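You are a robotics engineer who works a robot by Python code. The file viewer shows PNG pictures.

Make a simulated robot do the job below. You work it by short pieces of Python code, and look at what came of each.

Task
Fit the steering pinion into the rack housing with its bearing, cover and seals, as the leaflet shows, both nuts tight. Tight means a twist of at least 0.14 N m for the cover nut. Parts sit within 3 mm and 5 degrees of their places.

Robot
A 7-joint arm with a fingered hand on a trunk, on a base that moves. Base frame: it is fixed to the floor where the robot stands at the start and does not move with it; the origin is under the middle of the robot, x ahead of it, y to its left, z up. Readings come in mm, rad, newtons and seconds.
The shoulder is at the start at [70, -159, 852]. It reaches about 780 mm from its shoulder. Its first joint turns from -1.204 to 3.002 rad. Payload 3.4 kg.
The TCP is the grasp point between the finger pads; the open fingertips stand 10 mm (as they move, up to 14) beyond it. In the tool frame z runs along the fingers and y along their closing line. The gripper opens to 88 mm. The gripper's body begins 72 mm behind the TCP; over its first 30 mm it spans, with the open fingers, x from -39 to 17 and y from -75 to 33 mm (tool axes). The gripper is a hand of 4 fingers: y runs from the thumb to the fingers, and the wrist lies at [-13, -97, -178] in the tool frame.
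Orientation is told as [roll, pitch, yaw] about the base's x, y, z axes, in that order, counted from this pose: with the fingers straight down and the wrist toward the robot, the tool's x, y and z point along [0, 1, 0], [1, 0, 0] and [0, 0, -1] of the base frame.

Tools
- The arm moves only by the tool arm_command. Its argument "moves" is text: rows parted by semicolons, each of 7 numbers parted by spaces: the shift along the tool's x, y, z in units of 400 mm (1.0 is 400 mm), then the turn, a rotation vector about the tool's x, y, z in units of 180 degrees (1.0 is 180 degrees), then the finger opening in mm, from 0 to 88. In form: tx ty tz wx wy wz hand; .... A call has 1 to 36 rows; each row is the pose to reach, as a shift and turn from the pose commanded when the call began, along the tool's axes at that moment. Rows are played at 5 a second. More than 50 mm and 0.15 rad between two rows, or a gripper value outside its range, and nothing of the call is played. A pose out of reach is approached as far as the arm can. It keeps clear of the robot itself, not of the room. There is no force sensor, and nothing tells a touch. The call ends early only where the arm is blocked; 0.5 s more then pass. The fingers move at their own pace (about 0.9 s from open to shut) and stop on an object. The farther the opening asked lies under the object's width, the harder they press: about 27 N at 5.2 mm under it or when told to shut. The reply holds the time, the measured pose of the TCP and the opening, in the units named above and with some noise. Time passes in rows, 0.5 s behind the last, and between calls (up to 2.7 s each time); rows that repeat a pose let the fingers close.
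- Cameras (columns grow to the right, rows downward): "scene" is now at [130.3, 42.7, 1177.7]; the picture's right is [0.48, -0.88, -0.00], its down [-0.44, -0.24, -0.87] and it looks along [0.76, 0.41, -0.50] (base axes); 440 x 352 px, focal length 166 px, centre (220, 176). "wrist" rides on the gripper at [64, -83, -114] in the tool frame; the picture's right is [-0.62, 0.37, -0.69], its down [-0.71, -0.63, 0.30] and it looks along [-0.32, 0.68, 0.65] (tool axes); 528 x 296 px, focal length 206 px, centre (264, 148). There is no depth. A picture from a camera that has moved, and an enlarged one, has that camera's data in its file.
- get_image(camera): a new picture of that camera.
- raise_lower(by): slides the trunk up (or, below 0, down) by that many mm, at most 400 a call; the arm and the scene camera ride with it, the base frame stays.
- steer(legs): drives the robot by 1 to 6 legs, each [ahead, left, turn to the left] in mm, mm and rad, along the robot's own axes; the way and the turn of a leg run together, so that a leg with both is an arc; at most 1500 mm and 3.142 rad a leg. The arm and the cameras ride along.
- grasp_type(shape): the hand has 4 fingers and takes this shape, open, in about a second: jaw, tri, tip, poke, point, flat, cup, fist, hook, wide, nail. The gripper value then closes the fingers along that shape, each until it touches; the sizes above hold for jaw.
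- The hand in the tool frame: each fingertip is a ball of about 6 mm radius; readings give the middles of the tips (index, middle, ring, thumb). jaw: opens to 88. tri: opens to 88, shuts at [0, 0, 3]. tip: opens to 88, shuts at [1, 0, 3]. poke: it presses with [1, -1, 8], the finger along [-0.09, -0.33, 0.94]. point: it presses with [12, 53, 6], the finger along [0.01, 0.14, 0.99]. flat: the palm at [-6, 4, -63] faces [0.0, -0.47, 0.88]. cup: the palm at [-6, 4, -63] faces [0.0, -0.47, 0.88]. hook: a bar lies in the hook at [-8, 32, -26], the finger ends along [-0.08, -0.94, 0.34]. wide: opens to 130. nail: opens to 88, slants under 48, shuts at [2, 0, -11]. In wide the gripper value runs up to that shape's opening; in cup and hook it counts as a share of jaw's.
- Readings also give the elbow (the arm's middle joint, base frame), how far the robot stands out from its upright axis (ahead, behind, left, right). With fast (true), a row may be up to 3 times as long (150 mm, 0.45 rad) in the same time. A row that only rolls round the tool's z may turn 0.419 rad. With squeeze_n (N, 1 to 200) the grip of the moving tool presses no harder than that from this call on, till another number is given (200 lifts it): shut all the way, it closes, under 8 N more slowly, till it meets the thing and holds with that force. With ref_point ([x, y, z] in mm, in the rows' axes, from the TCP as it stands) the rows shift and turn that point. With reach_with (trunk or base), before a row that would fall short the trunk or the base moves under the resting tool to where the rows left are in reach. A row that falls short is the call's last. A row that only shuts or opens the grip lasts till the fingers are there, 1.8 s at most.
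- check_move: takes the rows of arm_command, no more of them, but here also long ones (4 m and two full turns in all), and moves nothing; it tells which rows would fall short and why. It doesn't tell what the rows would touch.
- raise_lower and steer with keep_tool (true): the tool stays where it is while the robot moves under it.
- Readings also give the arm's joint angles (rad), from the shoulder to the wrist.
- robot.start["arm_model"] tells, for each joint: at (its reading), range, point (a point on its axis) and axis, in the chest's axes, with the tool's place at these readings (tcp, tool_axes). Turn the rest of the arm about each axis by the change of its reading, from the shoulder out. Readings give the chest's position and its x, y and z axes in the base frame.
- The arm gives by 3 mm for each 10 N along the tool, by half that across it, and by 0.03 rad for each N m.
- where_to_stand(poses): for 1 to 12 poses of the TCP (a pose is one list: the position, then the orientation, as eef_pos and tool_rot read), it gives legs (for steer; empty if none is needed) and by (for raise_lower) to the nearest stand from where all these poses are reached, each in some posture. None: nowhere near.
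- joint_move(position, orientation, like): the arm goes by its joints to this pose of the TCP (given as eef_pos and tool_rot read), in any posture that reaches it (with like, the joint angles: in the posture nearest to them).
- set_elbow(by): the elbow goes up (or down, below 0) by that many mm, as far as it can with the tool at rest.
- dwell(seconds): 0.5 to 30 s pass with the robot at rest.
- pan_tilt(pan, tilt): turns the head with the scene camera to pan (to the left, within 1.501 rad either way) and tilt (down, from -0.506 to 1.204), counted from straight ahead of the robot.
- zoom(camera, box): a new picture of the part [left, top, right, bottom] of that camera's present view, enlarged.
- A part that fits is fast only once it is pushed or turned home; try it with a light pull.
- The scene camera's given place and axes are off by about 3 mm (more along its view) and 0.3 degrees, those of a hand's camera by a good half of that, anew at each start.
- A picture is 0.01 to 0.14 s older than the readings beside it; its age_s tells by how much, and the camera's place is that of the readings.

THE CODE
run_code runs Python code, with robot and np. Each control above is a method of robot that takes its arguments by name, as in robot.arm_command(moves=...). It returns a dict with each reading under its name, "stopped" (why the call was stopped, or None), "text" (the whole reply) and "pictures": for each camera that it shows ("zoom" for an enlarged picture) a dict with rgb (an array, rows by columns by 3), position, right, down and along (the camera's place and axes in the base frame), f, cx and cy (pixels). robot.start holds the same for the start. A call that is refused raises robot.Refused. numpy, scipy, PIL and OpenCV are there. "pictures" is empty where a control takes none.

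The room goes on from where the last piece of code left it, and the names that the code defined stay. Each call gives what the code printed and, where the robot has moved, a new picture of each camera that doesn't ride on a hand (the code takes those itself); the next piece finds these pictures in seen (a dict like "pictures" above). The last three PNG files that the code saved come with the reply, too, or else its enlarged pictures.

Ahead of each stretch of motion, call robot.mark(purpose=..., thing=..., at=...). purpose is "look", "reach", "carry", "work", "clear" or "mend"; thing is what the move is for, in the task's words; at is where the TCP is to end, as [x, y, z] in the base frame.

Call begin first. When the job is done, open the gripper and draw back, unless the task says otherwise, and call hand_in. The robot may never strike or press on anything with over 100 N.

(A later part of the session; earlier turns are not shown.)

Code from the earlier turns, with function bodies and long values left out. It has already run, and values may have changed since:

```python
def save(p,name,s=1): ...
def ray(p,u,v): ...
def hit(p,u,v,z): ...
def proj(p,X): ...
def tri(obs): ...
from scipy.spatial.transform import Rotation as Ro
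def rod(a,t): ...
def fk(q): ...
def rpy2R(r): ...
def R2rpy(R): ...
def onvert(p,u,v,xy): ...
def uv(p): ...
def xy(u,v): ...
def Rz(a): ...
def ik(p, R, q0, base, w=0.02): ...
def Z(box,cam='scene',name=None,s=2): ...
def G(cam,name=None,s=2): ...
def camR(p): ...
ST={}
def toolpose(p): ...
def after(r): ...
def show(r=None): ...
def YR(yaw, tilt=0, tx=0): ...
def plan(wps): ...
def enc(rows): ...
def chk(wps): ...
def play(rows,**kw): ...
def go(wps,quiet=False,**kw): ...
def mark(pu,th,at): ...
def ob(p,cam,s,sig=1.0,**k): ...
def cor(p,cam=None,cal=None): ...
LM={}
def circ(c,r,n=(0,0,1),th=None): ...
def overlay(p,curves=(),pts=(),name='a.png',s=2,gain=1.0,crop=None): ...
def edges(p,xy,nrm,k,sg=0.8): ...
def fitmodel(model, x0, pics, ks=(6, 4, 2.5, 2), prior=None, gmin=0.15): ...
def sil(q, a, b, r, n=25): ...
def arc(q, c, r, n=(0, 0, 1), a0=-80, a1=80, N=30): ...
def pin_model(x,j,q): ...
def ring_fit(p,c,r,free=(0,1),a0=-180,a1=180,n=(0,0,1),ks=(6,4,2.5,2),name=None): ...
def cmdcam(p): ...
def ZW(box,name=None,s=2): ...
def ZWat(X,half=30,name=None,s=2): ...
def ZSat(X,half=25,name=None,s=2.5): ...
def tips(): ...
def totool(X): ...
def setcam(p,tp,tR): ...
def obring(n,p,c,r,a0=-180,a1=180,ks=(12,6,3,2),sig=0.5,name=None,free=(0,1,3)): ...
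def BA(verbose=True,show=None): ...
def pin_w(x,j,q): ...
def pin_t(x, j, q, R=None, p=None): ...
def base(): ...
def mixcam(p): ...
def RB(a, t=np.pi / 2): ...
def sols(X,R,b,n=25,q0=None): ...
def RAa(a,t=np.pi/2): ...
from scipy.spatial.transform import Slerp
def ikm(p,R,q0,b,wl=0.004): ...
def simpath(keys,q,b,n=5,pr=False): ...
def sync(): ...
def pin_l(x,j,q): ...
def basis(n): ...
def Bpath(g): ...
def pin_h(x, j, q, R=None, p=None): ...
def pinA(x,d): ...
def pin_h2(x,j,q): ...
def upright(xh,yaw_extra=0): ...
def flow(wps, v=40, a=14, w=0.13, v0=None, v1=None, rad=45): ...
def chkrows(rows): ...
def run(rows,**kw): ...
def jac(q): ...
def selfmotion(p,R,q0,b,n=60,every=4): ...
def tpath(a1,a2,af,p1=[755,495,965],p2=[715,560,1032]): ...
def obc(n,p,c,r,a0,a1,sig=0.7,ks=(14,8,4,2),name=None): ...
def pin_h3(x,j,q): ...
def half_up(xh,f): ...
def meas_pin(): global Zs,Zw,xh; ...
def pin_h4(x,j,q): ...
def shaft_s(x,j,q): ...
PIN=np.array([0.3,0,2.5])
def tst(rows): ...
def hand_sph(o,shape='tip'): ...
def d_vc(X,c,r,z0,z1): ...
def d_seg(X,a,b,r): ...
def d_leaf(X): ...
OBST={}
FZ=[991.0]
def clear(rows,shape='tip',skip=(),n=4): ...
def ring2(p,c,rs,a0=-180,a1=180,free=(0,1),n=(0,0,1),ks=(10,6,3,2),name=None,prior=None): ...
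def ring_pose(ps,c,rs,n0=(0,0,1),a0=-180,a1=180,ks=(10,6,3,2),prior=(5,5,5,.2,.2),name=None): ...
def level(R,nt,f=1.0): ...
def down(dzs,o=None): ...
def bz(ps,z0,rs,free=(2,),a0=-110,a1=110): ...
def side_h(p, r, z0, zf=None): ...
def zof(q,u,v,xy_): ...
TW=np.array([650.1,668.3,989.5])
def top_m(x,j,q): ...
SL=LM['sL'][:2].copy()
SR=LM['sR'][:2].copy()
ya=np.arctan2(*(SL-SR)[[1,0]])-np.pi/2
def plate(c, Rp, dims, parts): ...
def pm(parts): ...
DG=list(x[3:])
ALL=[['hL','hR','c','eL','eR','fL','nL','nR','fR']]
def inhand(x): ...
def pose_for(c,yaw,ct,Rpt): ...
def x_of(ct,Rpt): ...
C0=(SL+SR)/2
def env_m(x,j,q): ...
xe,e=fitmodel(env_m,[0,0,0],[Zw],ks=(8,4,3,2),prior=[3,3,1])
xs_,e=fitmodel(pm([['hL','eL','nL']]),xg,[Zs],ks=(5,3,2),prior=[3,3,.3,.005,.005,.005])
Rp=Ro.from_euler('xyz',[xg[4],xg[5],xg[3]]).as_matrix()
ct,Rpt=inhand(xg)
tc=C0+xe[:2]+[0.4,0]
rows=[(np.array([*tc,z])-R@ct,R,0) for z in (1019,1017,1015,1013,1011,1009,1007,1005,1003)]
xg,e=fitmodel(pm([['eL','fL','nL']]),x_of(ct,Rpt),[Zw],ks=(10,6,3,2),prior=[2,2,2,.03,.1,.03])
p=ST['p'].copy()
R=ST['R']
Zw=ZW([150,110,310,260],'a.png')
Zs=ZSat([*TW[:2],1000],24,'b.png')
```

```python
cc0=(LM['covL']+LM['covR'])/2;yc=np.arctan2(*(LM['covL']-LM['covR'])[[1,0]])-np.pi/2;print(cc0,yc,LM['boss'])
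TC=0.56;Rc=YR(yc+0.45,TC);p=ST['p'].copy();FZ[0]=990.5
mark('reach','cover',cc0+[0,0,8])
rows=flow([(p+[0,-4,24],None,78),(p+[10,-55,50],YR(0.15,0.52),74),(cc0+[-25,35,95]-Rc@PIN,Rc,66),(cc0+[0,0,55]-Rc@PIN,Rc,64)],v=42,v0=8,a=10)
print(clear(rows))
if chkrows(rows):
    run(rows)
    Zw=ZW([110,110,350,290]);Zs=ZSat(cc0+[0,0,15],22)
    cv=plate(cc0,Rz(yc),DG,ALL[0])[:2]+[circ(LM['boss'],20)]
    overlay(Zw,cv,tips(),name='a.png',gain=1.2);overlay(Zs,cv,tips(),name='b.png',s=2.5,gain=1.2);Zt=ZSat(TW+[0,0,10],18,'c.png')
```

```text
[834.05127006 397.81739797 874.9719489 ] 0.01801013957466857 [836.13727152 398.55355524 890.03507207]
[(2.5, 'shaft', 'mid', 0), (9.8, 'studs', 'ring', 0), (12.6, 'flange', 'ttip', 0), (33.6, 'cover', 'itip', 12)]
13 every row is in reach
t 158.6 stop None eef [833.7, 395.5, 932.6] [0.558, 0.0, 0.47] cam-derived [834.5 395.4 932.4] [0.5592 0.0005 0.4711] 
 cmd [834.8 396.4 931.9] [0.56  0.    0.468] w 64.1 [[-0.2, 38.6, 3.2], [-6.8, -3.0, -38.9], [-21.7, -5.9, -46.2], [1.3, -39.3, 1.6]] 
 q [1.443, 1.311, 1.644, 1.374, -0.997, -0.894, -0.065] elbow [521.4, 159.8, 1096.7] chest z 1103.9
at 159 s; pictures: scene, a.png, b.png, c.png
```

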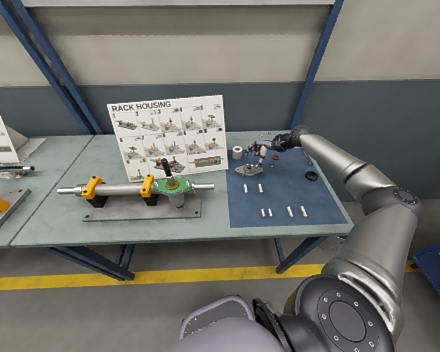

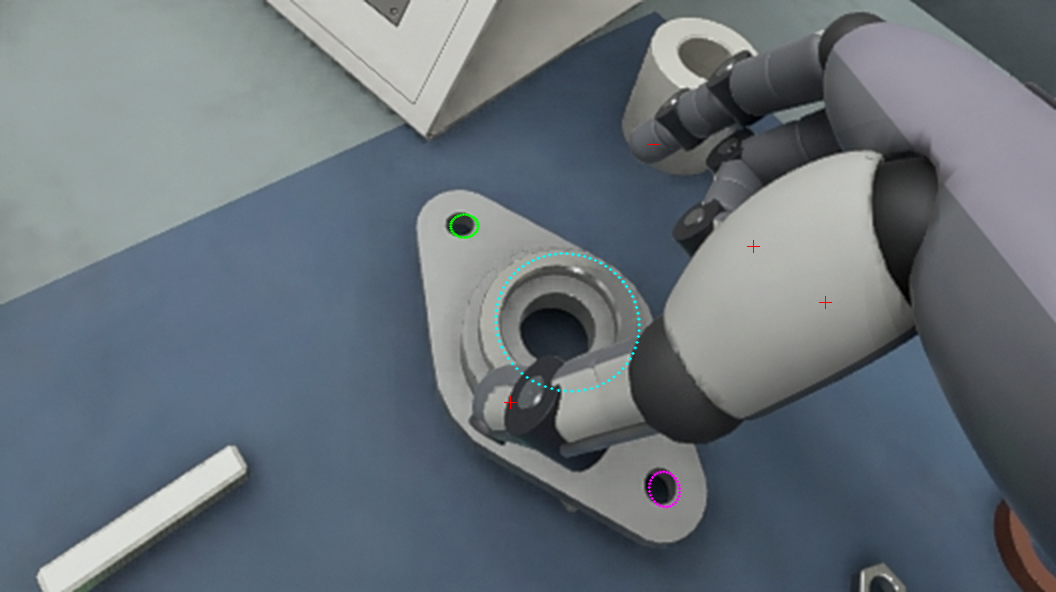

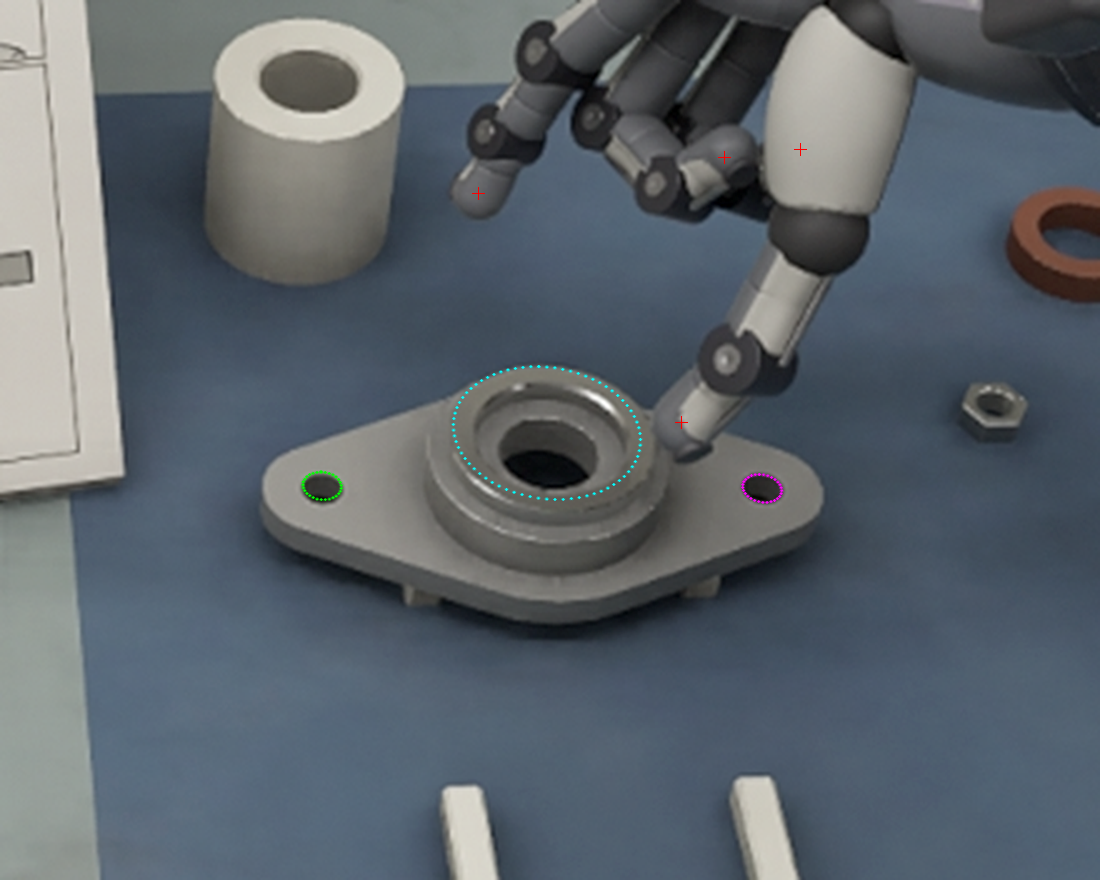

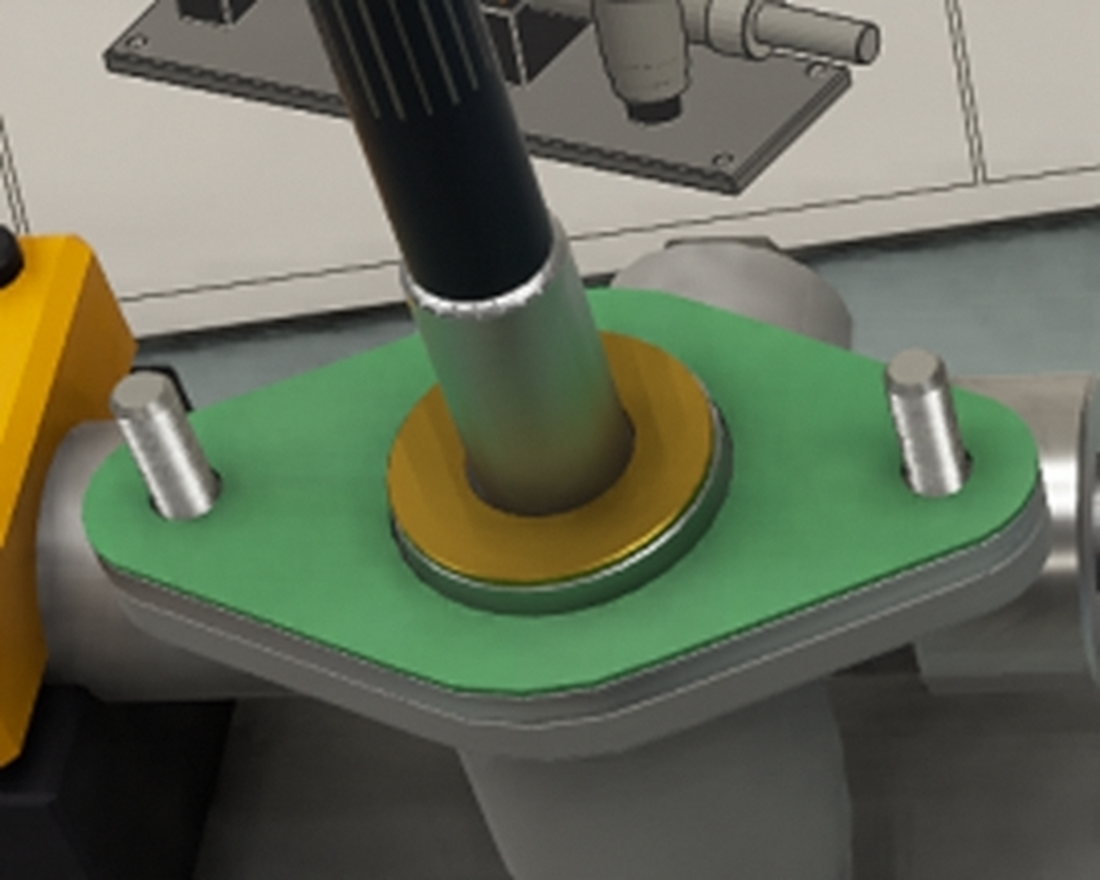

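```python
DG0=list(DG);DG=[33.0,13.0,48.0,4.4,21.4]
xc,e=fitmodel(pm([['hL','hR','eL','eR','fL','nL','nR']]),[*cc0,yc,0,0],[Zw],ks=(6,4,3,2),prior=[3,3,2,.05,.003,.003]);print('wrist',xc.round(3),e)
xs_,e=fitmodel(pm([['hL','hR','eL','eR','fL','nL','nR']]),[*cc0,yc,0,0],[Zs],ks=(4,3,2),prior=[3,3,.3,.05,.003,.003]);print('scene',xs_.round(3),e)
q=cor(Zs);dv=q['position'][:2]-xs_[:2];dv/=np.linalg.norm(dv)
for nm,(ul,ur,vm,vb) in dict(low=(427,672,470,540),top=(452,648,435,510)).items():
    a=hit(q,ul/2.5,vm/2.5,884);b=hit(q,ur/2.5,vm/2.5,884);r_=np.linalg.norm(a-b)/2*0.97
    print(nm,r_)
for nm,r_,v in [('base',24.5,570),('lowtop',24.5,540),('upbase',20,523),('uptop',20,508),('platebot',33,620),('platetop',33,600)]:
    print(nm,round(onvert(q,545/2.5,v/2.5,xs_[:2]+dv*r_)[2]-xs_[2],1))
for z,r_,a0,a1 in ((8,24.5,-80,80),(14,20.3,100,260),(14,15.5,-180,180),(7,11,-180,180)):
    print(ring_fit(Zs,xs_[:3]+[0,0,z],r_,(2,3),a0,a1,ks=(4,3,2)),ring_fit(Zw,xc[:3]+[0,0,z],r_,(2,3),100 if z>8 or r_<12 else -100,250 if z>8 or r_<12 else -30,ks=(4,3,2)))
```

```text
wrist [833.513 399.083 874.765   0.023   0.     -0.   ] 0.2452100056699542
scene [833.539 397.811 874.981   0.027  -0.      0.   ] 0.01878072689963043
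low 25.594147389238714
top 20.673944840209344
base 0.9
lowtop 10.0
upbase 10.4
uptop 14.9
platebot -5.3
platetop 0.9
(array([833.54, 397.81, 885.54,  26.01]), 0.24) (array([833.51, 399.08, 884.37,  25.49]), 0.14)
(array([833.54, 397.81, 890.99,  16.76]), 0.63) (array([833.51, 399.08, 888.75,  16.69]), 0.37)
(array([833.54, 397.81, 891.02,  15.41]), 0.51) (array([833.51, 399.08, 888.67,  16.7 ]), 0.27)
(array([833.54, 397.81, 885.85,  10.52]), 0.18) (array([833.51, 399.08, 884.91,  10.9 ]), 0.18)
at 159 s; pictures: none, as the robot has not moved
```

```python
PG=np.array([0.2,0,2.7]);g=np.array([xc[0],xc[1],xc[2]+7.2])-Rc@PG
rows=flow([(g+[0,0,16],Rc,62),(g,Rc,61)],v=18,a=6,v1=3,rad=3)+[(g,Rc,61),(g,Rc,0),(g,Rc,0),(g,Rc,0),(g,Rc,0)]
run(rows,squeeze_n=18)
Zw=ZW([130,110,330,280]);CP_=[['hL','eL','nL','fL','eR','nR','hR']]
x1,e=fitmodel(pm(CP_),xc,[Zw],ks=(8,4,3,2),prior=[3,3,2,.05,.1,.1]);print(x1.round(3),e);overlay(Zw,pm(ALL)(x1,0,0),tips(),name='c.png')
mark('carry','cover',[650,668,1005])
run([(g+[0,0,d],Rc,0) for d in (2,6,12,19,25)]+[(g+[0,0,25],Rc,0)])
Zw=ZW([130,110,330,280]);Zs=ZSat(cc0+[0,0,35],22)
xg,e=fitmodel(pm(CP_),x1+[0,0,25,0,0,0],[Zw],ks=(12,8,4,3,2),prior=[3,3,2,.05,.1,.1]);print(xg.round(3),e)
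overlay(Zw,pm(ALL)(xg,0,0),tips(),name='a.png');overlay(Zs,pm(ALL)(xg,0,0),tips(),name='b.png',s=2.5);
```

```text
t 161.6 stop None eef [833.8, 397.6, 885.3] [0.559, 0.002, 0.47] cam-derived [834.2 397.6 885. ] [0.5568 0.0018 0.4707] 
 cmd [834.2 397.7 884.1] [0.56  0.    0.468] w 41.6 [[0.8, 26.8, 2.4], [-7.5, -3.6, -46.3], [-21.5, -6.3, -51.9], [-0.2, -31.1, 3.0]] 
 q [1.361, 1.283, 1.599, 1.346, -0.929, -0.791, -0.164] elbow [520.6, 167.8, 1083.2] chest z 1103.9
[834.273 396.822 874.375   0.032   0.007  -0.001] 0.2366496316634898
t 163.0 stop None eef [835.5, 398.3, 908.3] [0.558, 0.0, 0.471] cam-derived [834.9 398.6 908.5] [0.5573 0.001  0.4715] 
 cmd [834.2 397.7 909.1] [0.56  0.    0.468] w 41.3 [[0.8, 26.8, 2.4], [-6.3, -2.5, -49.1], [-21.1, -3.7, -54.3], [-0.2, -31.1, 3.0]] 
 q [1.419, 1.295, 1.597, 1.363, -0.96, -0.833, -0.112] elbow [525.4, 161.5, 1090.8] chest z 1103.9
[834.376 396.922 899.091   0.038   0.032   0.002] 0.23395631452752905
at 163 s; pictures: scene, c.png, a.png, b.png
```

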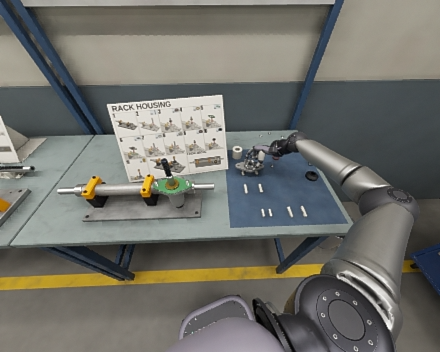

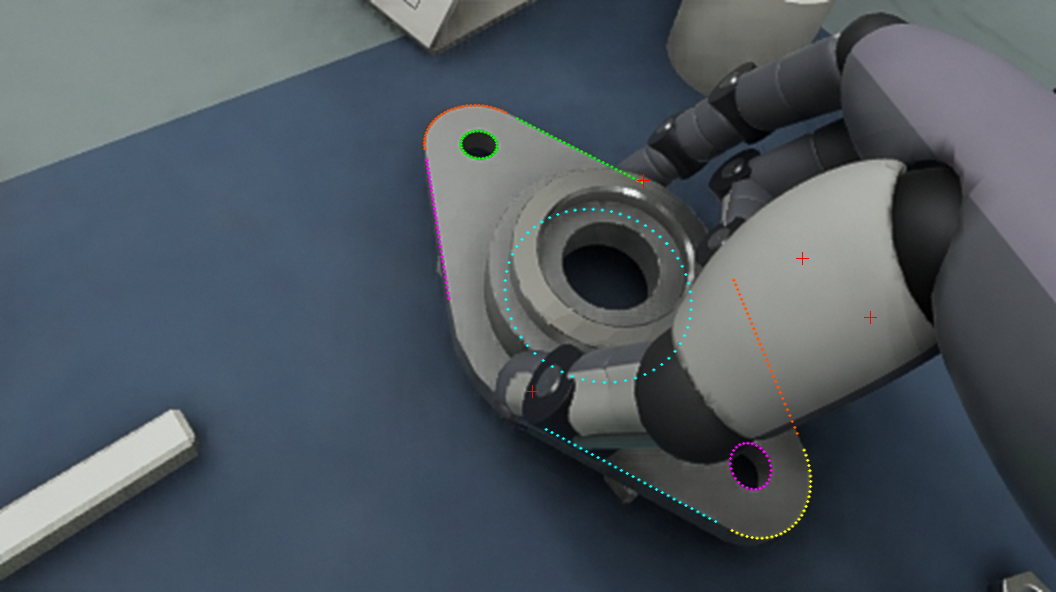

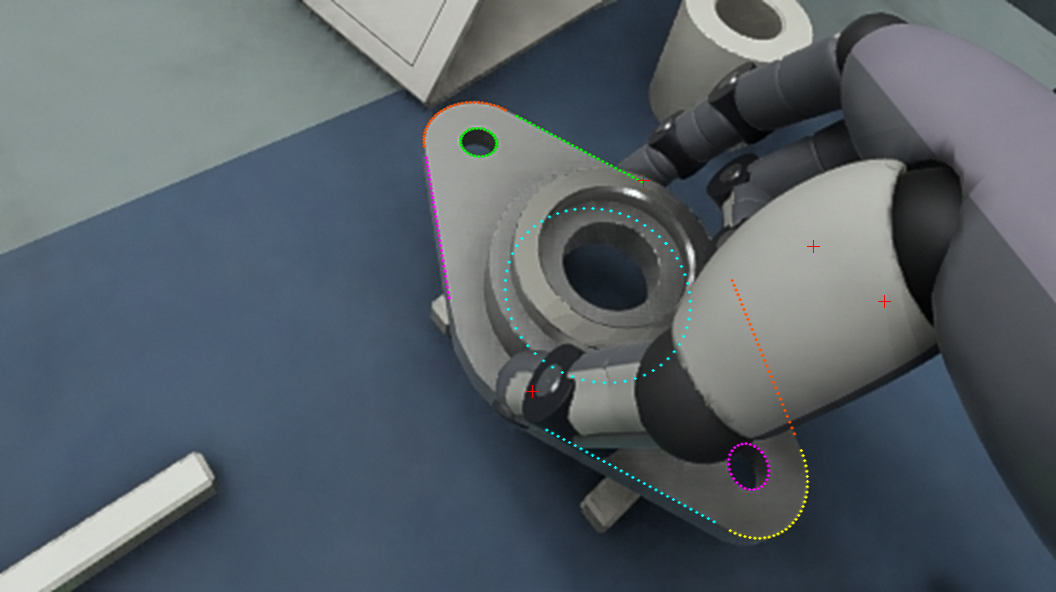

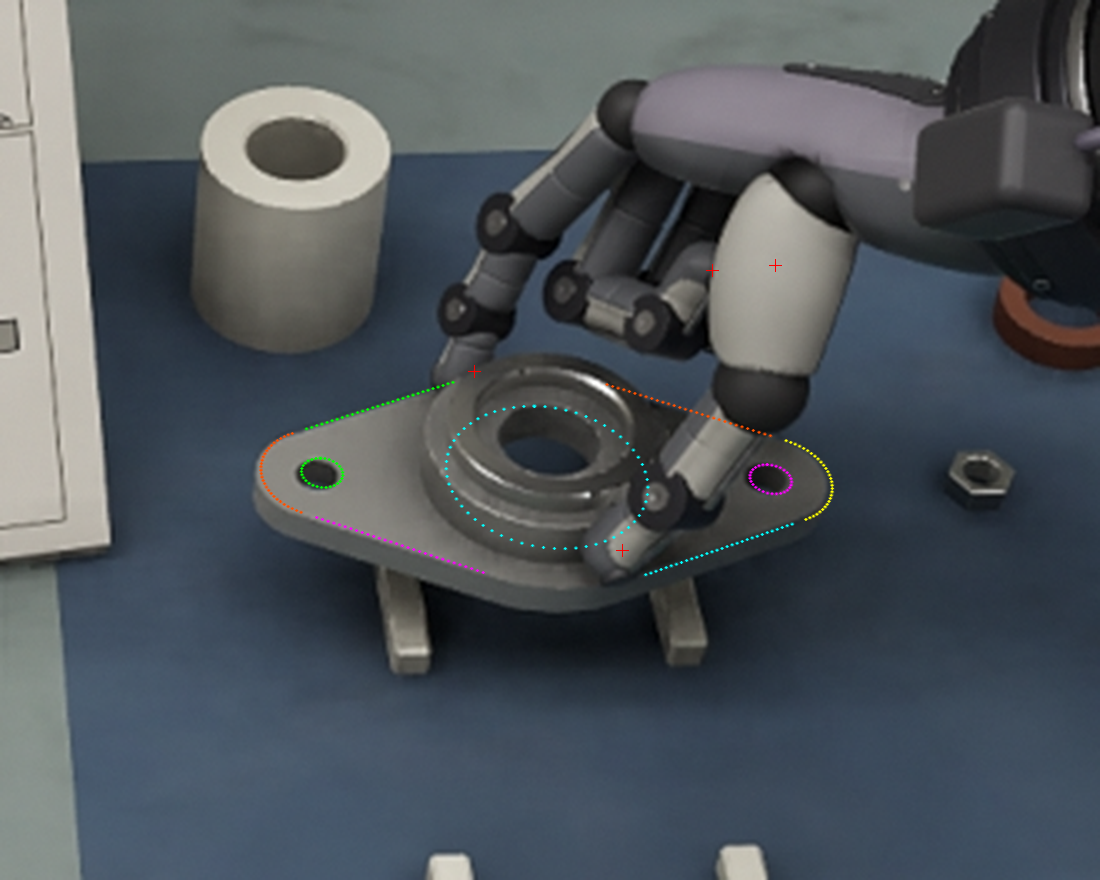

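```python
print(ST['p'],ST['R'],ST['o'])
print(xg)
ct,Rpt=inhand(xg); print(ct,Rpt)
print(OBST if len(str(OBST))<3000 else list(OBST)[:20])
pw=G('wrist'); save(pw,'w.png',2)
ps=G('scene'); save(ps,'s.png',2.5)
```

```text
[834.2359522  397.65172511 909.14614629] [[-0.38220635  0.8924677  -0.23962409]
 [ 0.75614782  0.45111129  0.47406653]
 [ 0.5311862   0.         -0.84725511]] 0
[834.37639789 396.92227067 899.09097885   0.03808764   0.03240608   0.00210517]
[-5.94642078 -0.20372189  8.13982791] [[-0.35425369  0.78693542  0.50520984]
 [ 0.90899604  0.41664352 -0.01159191]
 [-0.21961449  0.45512726 -0.86291868]]
{'table': <function <lambda> at 0x7fd19f9631a0>, 'shaft': <function <lambda> at 0x7fd19f962fc0>, 'studs': <function <lambda> at 0x7fd19f963060>, 'flange': <function <lambda> at 0x7fd19f9634c0>, 'rack': <function <lambda> at 0x7fd19f9627a0>, 'clamp': <function <lambda> at 0x7fd19f962e80>, 'leaflet': <function d_leaf at 0x7fd19f963240>, 'holder': <function <lambda> at 0x7fd19f962de0>, 'boot': <function <lambda> at 0x7fd19f962c00>, 'cover': <function <lambda> at 0x7fd19f962ca0>}
at 163 s; pictures: w.png, s.png
```

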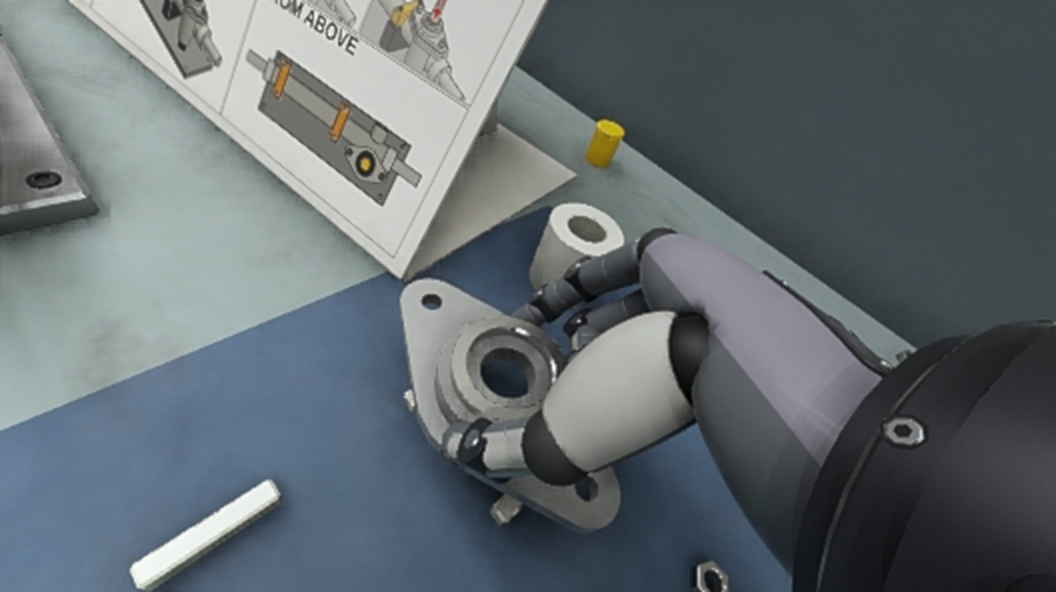

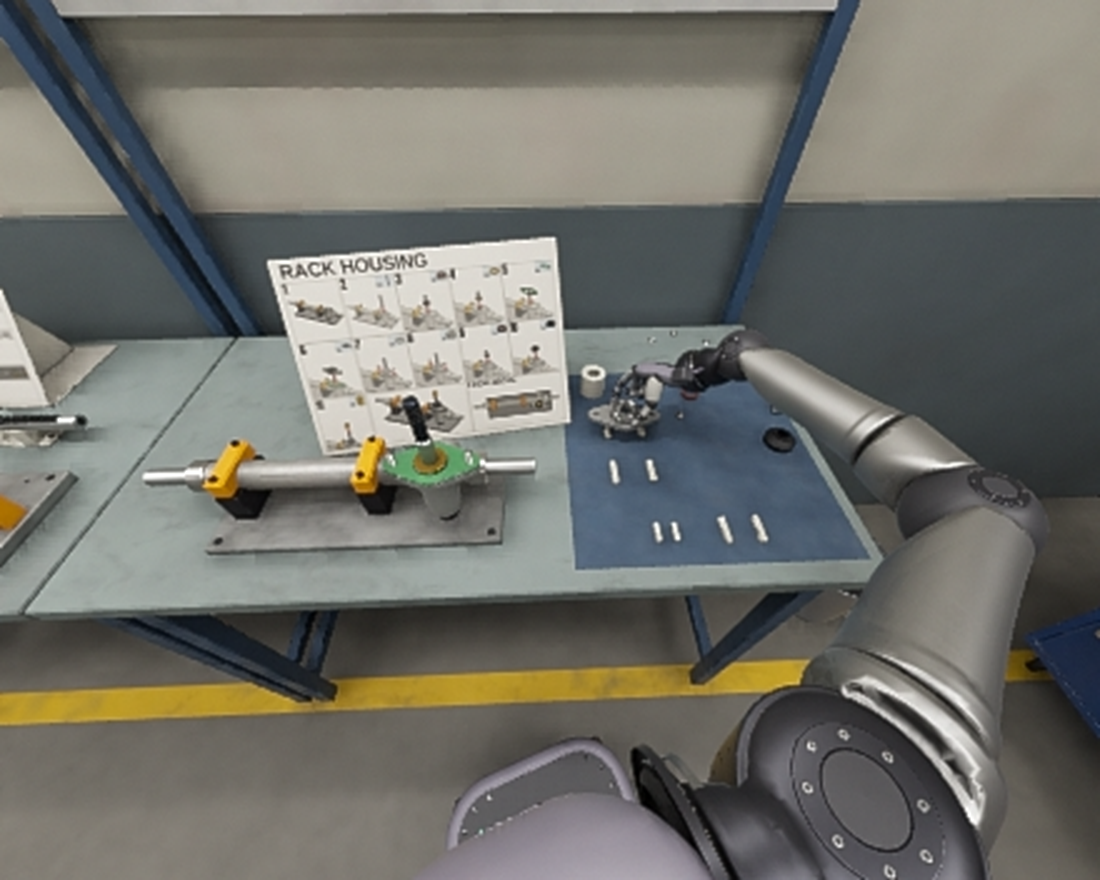

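```python
def cov(c,yaw=ya): 
    p,R=pose_for(c,yaw,ct,Rpt);return (p,R,0)
wps=[cov([815,400,1000]),cov([730,500,1120]),cov([C0[0],C0[1],1140]),cov([C0[0],C0[1],1113])]
rows=flow(wps,v=36,a=10,rad=40)
print(chkrows(rows)); print(clear([(p,R,45) for p,R,o in rows],skip=('cover',)))
for p,R,o in rows: print((p+R@ct).round(0),end=' ')
rows2=[cov([C0[0],C0[1],z]) for z in np.arange(1110,996,-6)]
print(clear([(p,R,45) for p,R,o in rows2],skip=('cover',)))
```

```text
17 every row is in reach
True
[(23.2, 'shaft', 'ttip', 16), (52.1, 'table', 'itip', 0), (54.7, 'holder', 'idip', 0), (75.7, 'leaflet', 'itip', 0)]
[832. 397. 910.] [829. 398. 929.] [823. 399. 958.] [816. 400. 992.] [ 802.  415. 1018.] [ 786.  434. 1041.] [ 769.  454. 1065.] [ 753.  473. 1088.] [ 736.  493. 1111.] [ 721.  520. 1122.] [ 706.  551. 1126.] [ 691.  582. 1130.] [ 677.  613. 1133.] [ 662.  644. 1137.] [ 652.  666. 1136.] [ 651.  669. 1122.] [ 651.  669. 1113.] [(2.5, 'shaft', 'mid', 18), (13.2, 'flange', 'itip', 18), (16.8, 'studs', 'ring', 18), (49.5, 'rack', 'itip', 18)]
at 163 s; pictures: scene
```

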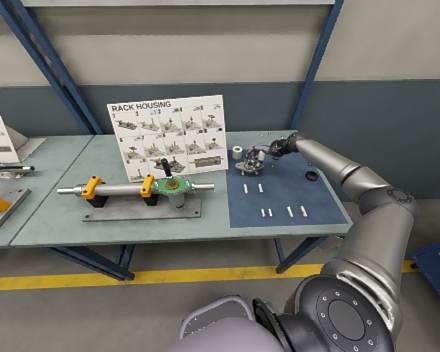

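```python
mark('carry','cover',cov([C0[0],C0[1],997])[0])
r=run(rows)
x0=x_of(ct,Rpt)
Zw=ZWat(x0[:3],62,'w.png')
x1,e=fitmodel(pm(CP_),x0,[Zw],prior=[5,5,3,.2,.1,.1]);print(x0.round(3),x1.round(3),e)
overlay(Zw,pm(CP_)(x1,0,None)+[circ([C0[0],C0[1],1098],8.45)],name='a.png')
Zs=ZSat([C0[0],C0[1],1090],40,'s.png')
```

```text
t 167.0 stop None eef [649.9, 668.6, 1122.3] [0.534, 0.013, 0.489] cam-derived [ 649.4  670.5 1123.2] [0.5343 0.0131 0.4902] 
 cmd [ 650.3  669.8 1123. ] [0.5297 0.0116 0.4922] w 41.2 [[0.8, 26.8, 2.4], [-6.3, -2.5, -49.1], [-21.1, -3.3, -55.0], [1.1, -30.4, 3.0]] 
 q [1.883, 0.853, 1.749, 1.953, -1.573, -1.148, 1.274] elbow [581.9, 257.1, 1175.5] chest z 1108.1
[ 650.53   668.709 1113.       0.062   -0.       0.   ] [ 650.135  669.116 1112.999    0.047    0.035    0.028] 0.15938837627076674
at 167 s; pictures: scene, w.png, a.png, s.png
```

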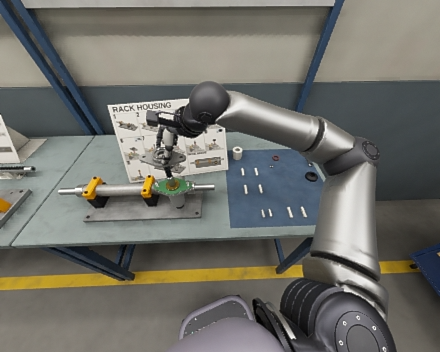

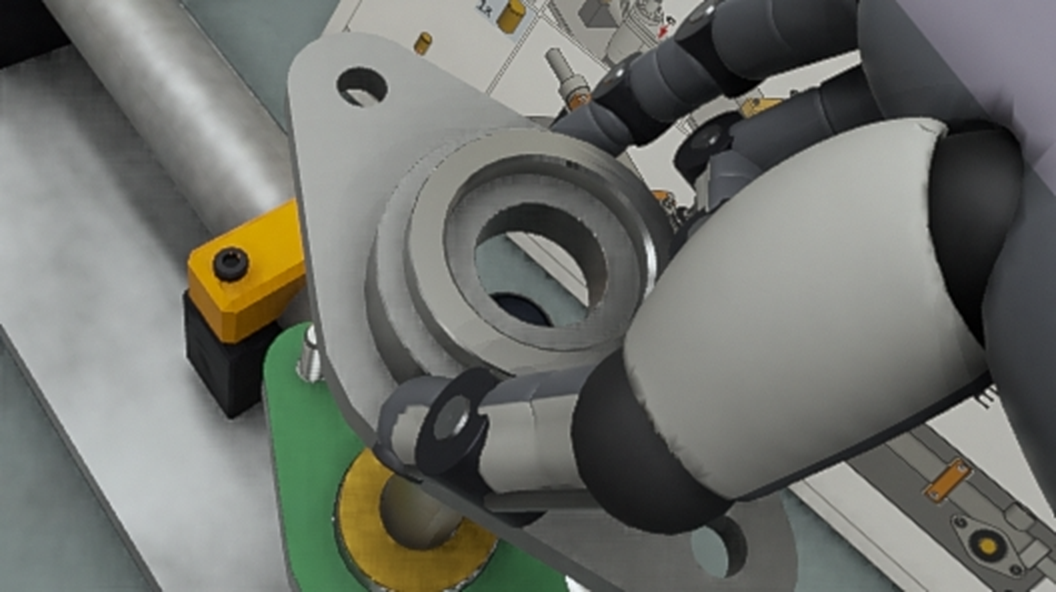

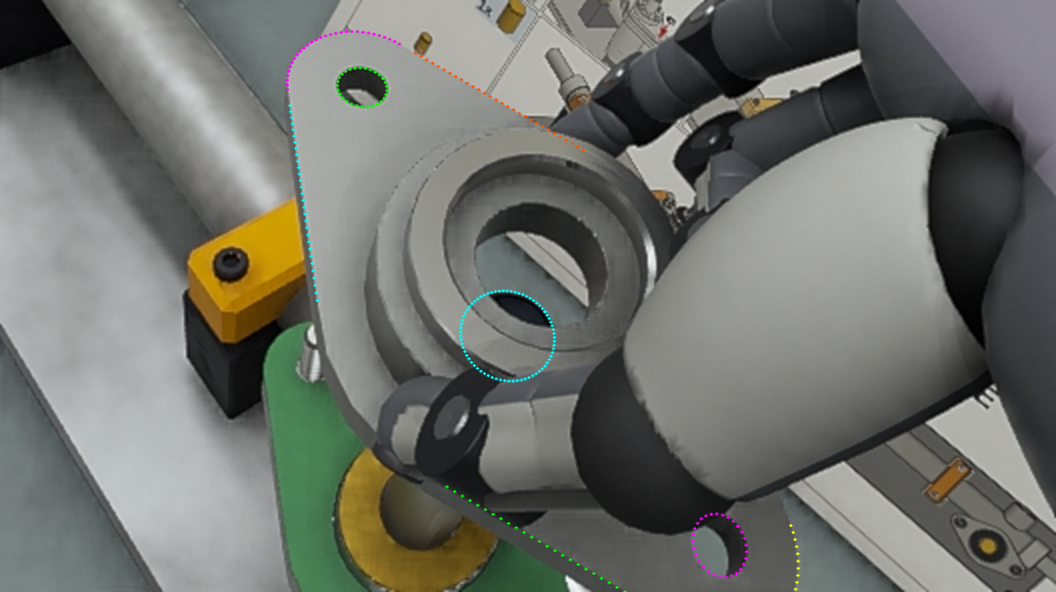

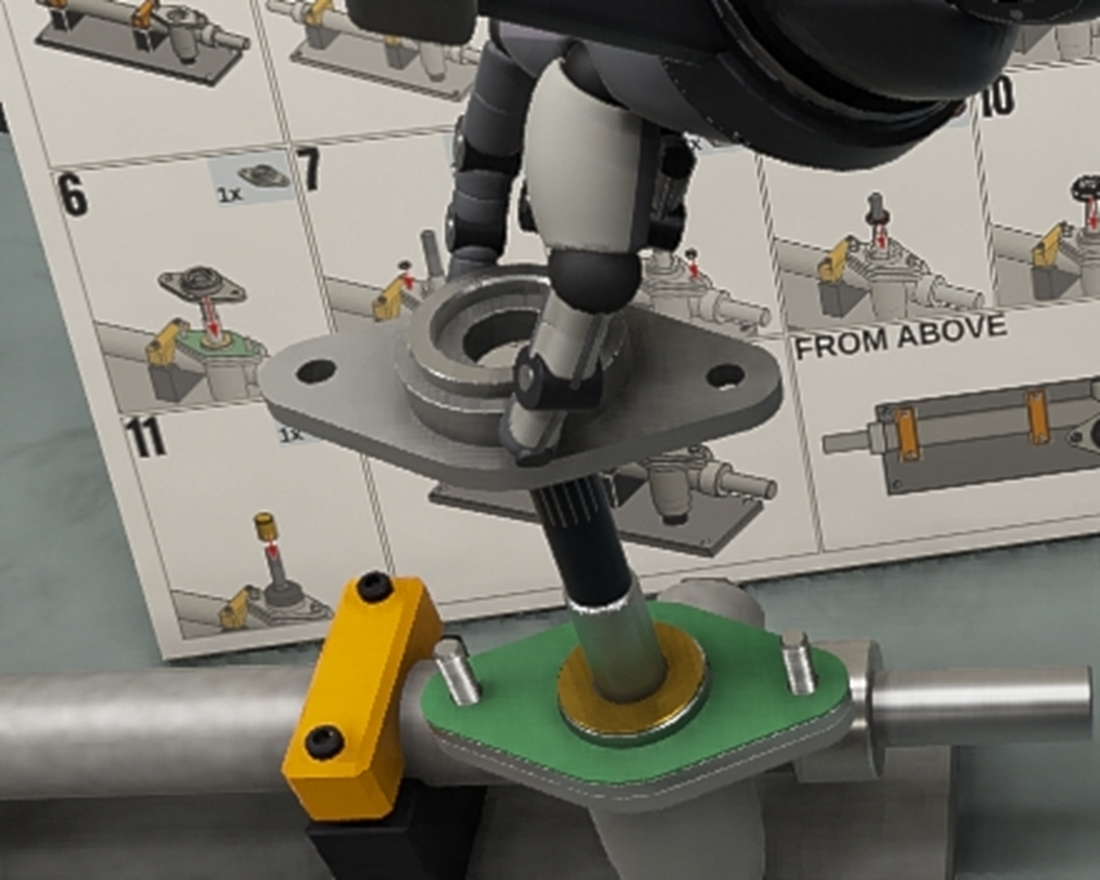

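```python
ct,Rpt=inhand(x1)
rows=flow([cov([C0[0],C0[1],1107]),cov([C0[0],C0[1],1040])],v=14,a=5,rad=3)
print(len(rows))
r=run(rows)
x0=x_of(ct,Rpt)
Zw=ZWat(x0[:3]-[0,0,5],66,'w.png')
x1,e=fitmodel(pm(CP_),x0,[Zw],prior=[5,5,3,.2,.1,.1]);print(x0.round(3),x1.round(3),e)
overlay(Zw,pm(CP_)(x1,0,None)+[circ([C0[0],C0[1],1098],8.45),circ([*SL[:2],1011],3.9),circ([*SR[:2],1011],3.9)],name='a.png')
Zs=ZSat([C0[0],C0[1],1030],36,'s.png')
```

```text
8
t 169.0 stop None eef [649.8, 669.5, 1048.9] [0.489, 0.0, 0.51] cam-derived [ 650.3  668.9 1049.2] [0.4873 0.0008 0.5109] 
 cmd [ 650.4  669.7 1050. ] [0.4864 0.0013 0.5075] w 41.2 [[0.8, 26.8, 2.4], [-6.3, -2.5, -49.1], [-21.1, -3.3, -55.0], [1.1, -30.4, 3.0]] 
 q [1.784, 0.897, 1.648, 2.061, -1.745, -1.038, 1.309] elbow [585.9, 251.5, 1153.5] chest z 1106.0
[ 650.53   668.709 1040.       0.062   -0.       0.   ] [ 650.568  668.764 1039.965    0.064    0.006   -0.003] 0.23648786699292496
at 169 s; pictures: scene, w.png, a.png, s.png
```

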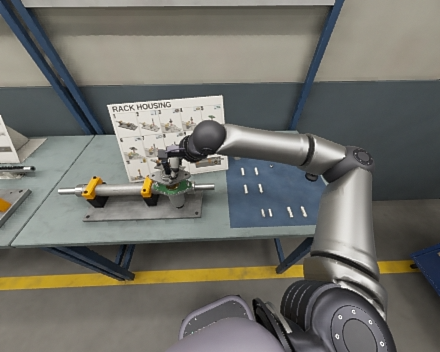

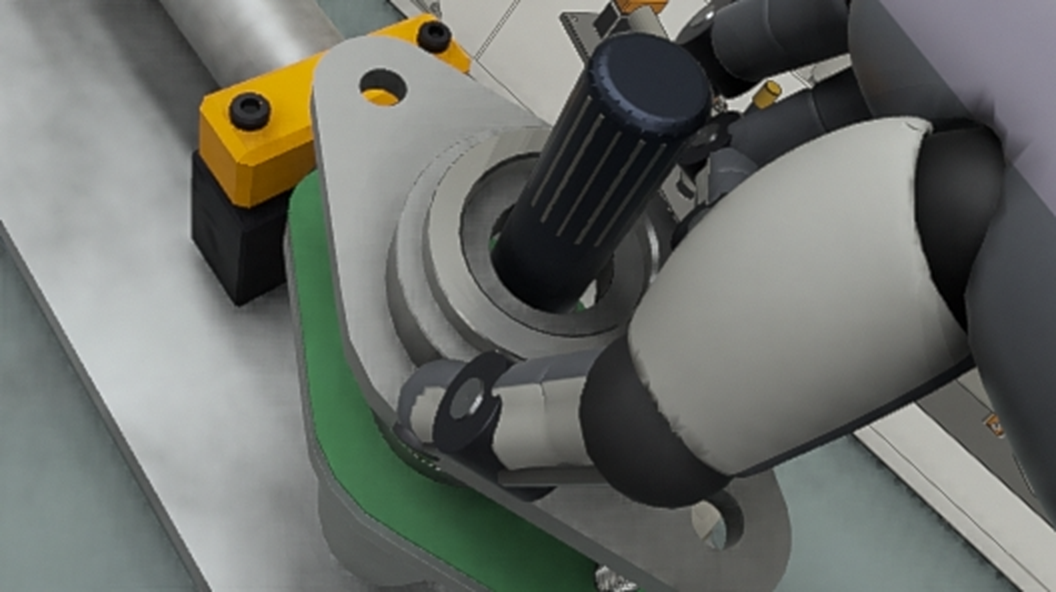

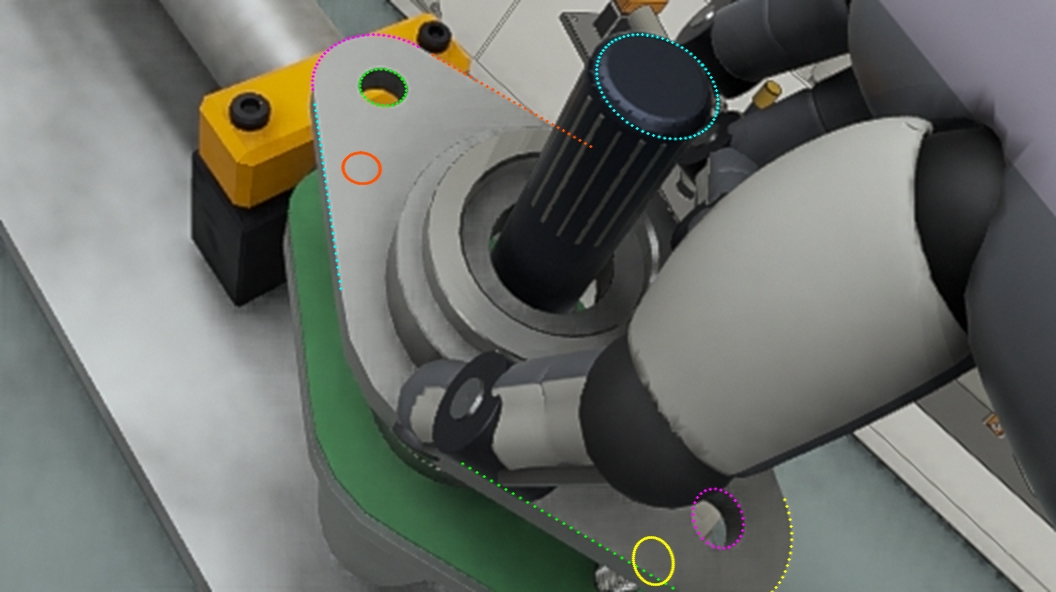

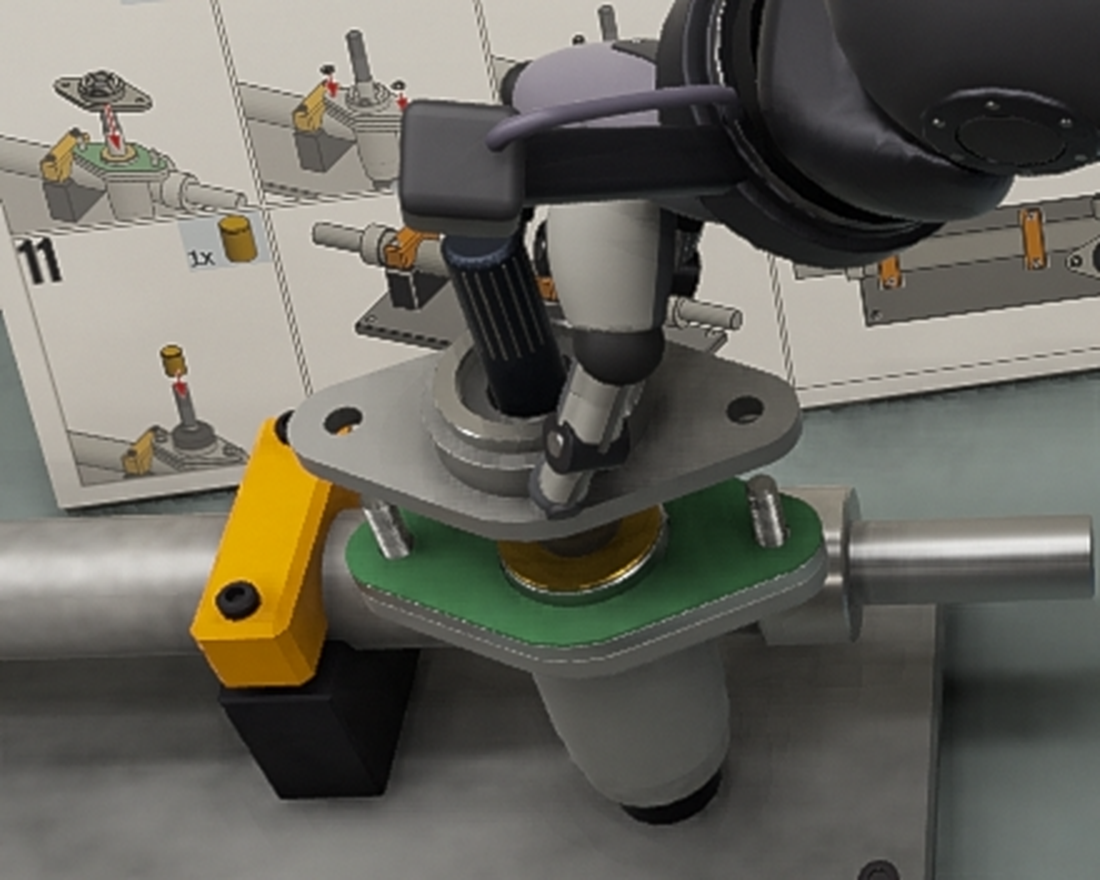

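```python
def mg(x,j,q):
    Rp=Rz(x[2]);return plate([x[0],x[1],990.5],Rp,DG,['nL','nR'])+[plate([x[0],x[1],990.5],Rp,DG,['eL'])[0][18:]]
xx,e=fitmodel(mg,[C0[0],C0[1],ya],[Zw],ks=(8,5,3,2));print(xx,e)
y,e=ring_fit(Zw,[C0[0],C0[1],1097],8.45,a0=-180,a1=180);print(y,e)
overlay(Zw,mg(xx,0,None)+[circ(y[:3],8.45),circ([*x1[:2],x1[2]+10],10.7),circ([*x1[:2],x1[2]+15],15.5)],name='a.png',gain=1.5)
Zb=ZWat([C0[0],C0[1],1060],36,'b.png')
overlay(Zb,[circ([*x1[:2],x1[2]+10],10.7),circ([*x1[:2],x1[2]+15],15.5),circ([*x1[:2],x1[2]+5],8.45)],name='b.png',gain=1.8)
```

```text
[649.39613988 671.2910506    0.06844752] 0.20101104094499198
[ 651.18  669.92 1097.      8.45] 0.29
at 169 s; pictures: a.png, b.png
```

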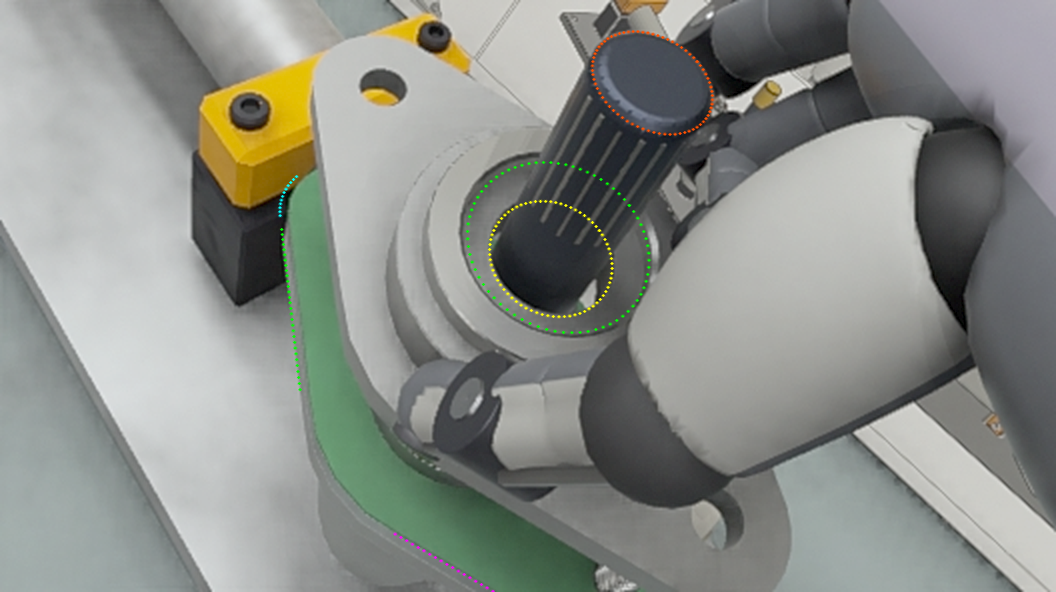

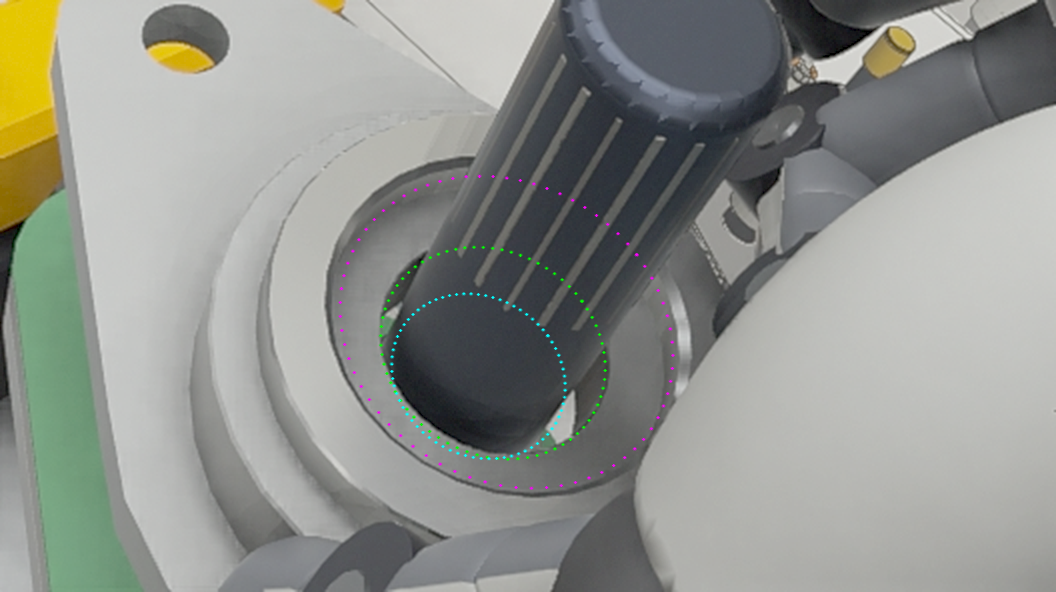

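```python
ct,Rpt=inhand(x1)
Cc=np.array([C0[0]+0.0,C0[1]+0.6])
rows=[cov([*Cc,z]) for z in (1037,1033,1029,1025,1021,1019.5)]
r=run(rows)
x0=x_of(ct,Rpt)
Zw=ZWat(x0[:3]-[0,0,5],66,'w.png')
x1,e=fitmodel(pm(CP_),x0,[Zw],prior=[5,5,3,.2,.1,.1]);print(x0.round(3),x1.round(3),e)
overlay(Zw,pm(CP_)(x1,0,None)+[circ([C0[0],C0[1],1098],8.45),circ([*SL[:2],1011],3.9),circ([*SR[:2],1011],3.9)],name='a.png')
Zs=ZSat([C0[0],C0[1],1015],30,'s.png')
```

```text
t 170.5 stop None eef [650.9, 669.8, 1029.6] [0.484, 0.006, 0.509] cam-derived [ 649.2  670.3 1028.9] [0.4807 0.005  0.5103] 
 cmd [ 650.4  670.3 1029.5] [0.4818 0.0063 0.5062] w 40.3 [[0.8, 26.8, 2.4], [-6.3, -2.5, -49.1], [-21.1, -3.3, -55.0], [1.6, -29.6, 3.2]] 
 q [1.759, 0.894, 1.611, 2.072, -1.796, -1.007, 1.33] elbow [584.8, 253.4, 1143.8] chest z 1106.0
[ 650.53   669.309 1019.5      0.062    0.       0.   ] [ 650.24   668.839 1019.506    0.071    0.021    0.023] 0.1816552637134028
at 171 s; pictures: scene, w.png, a.png, s.png
```

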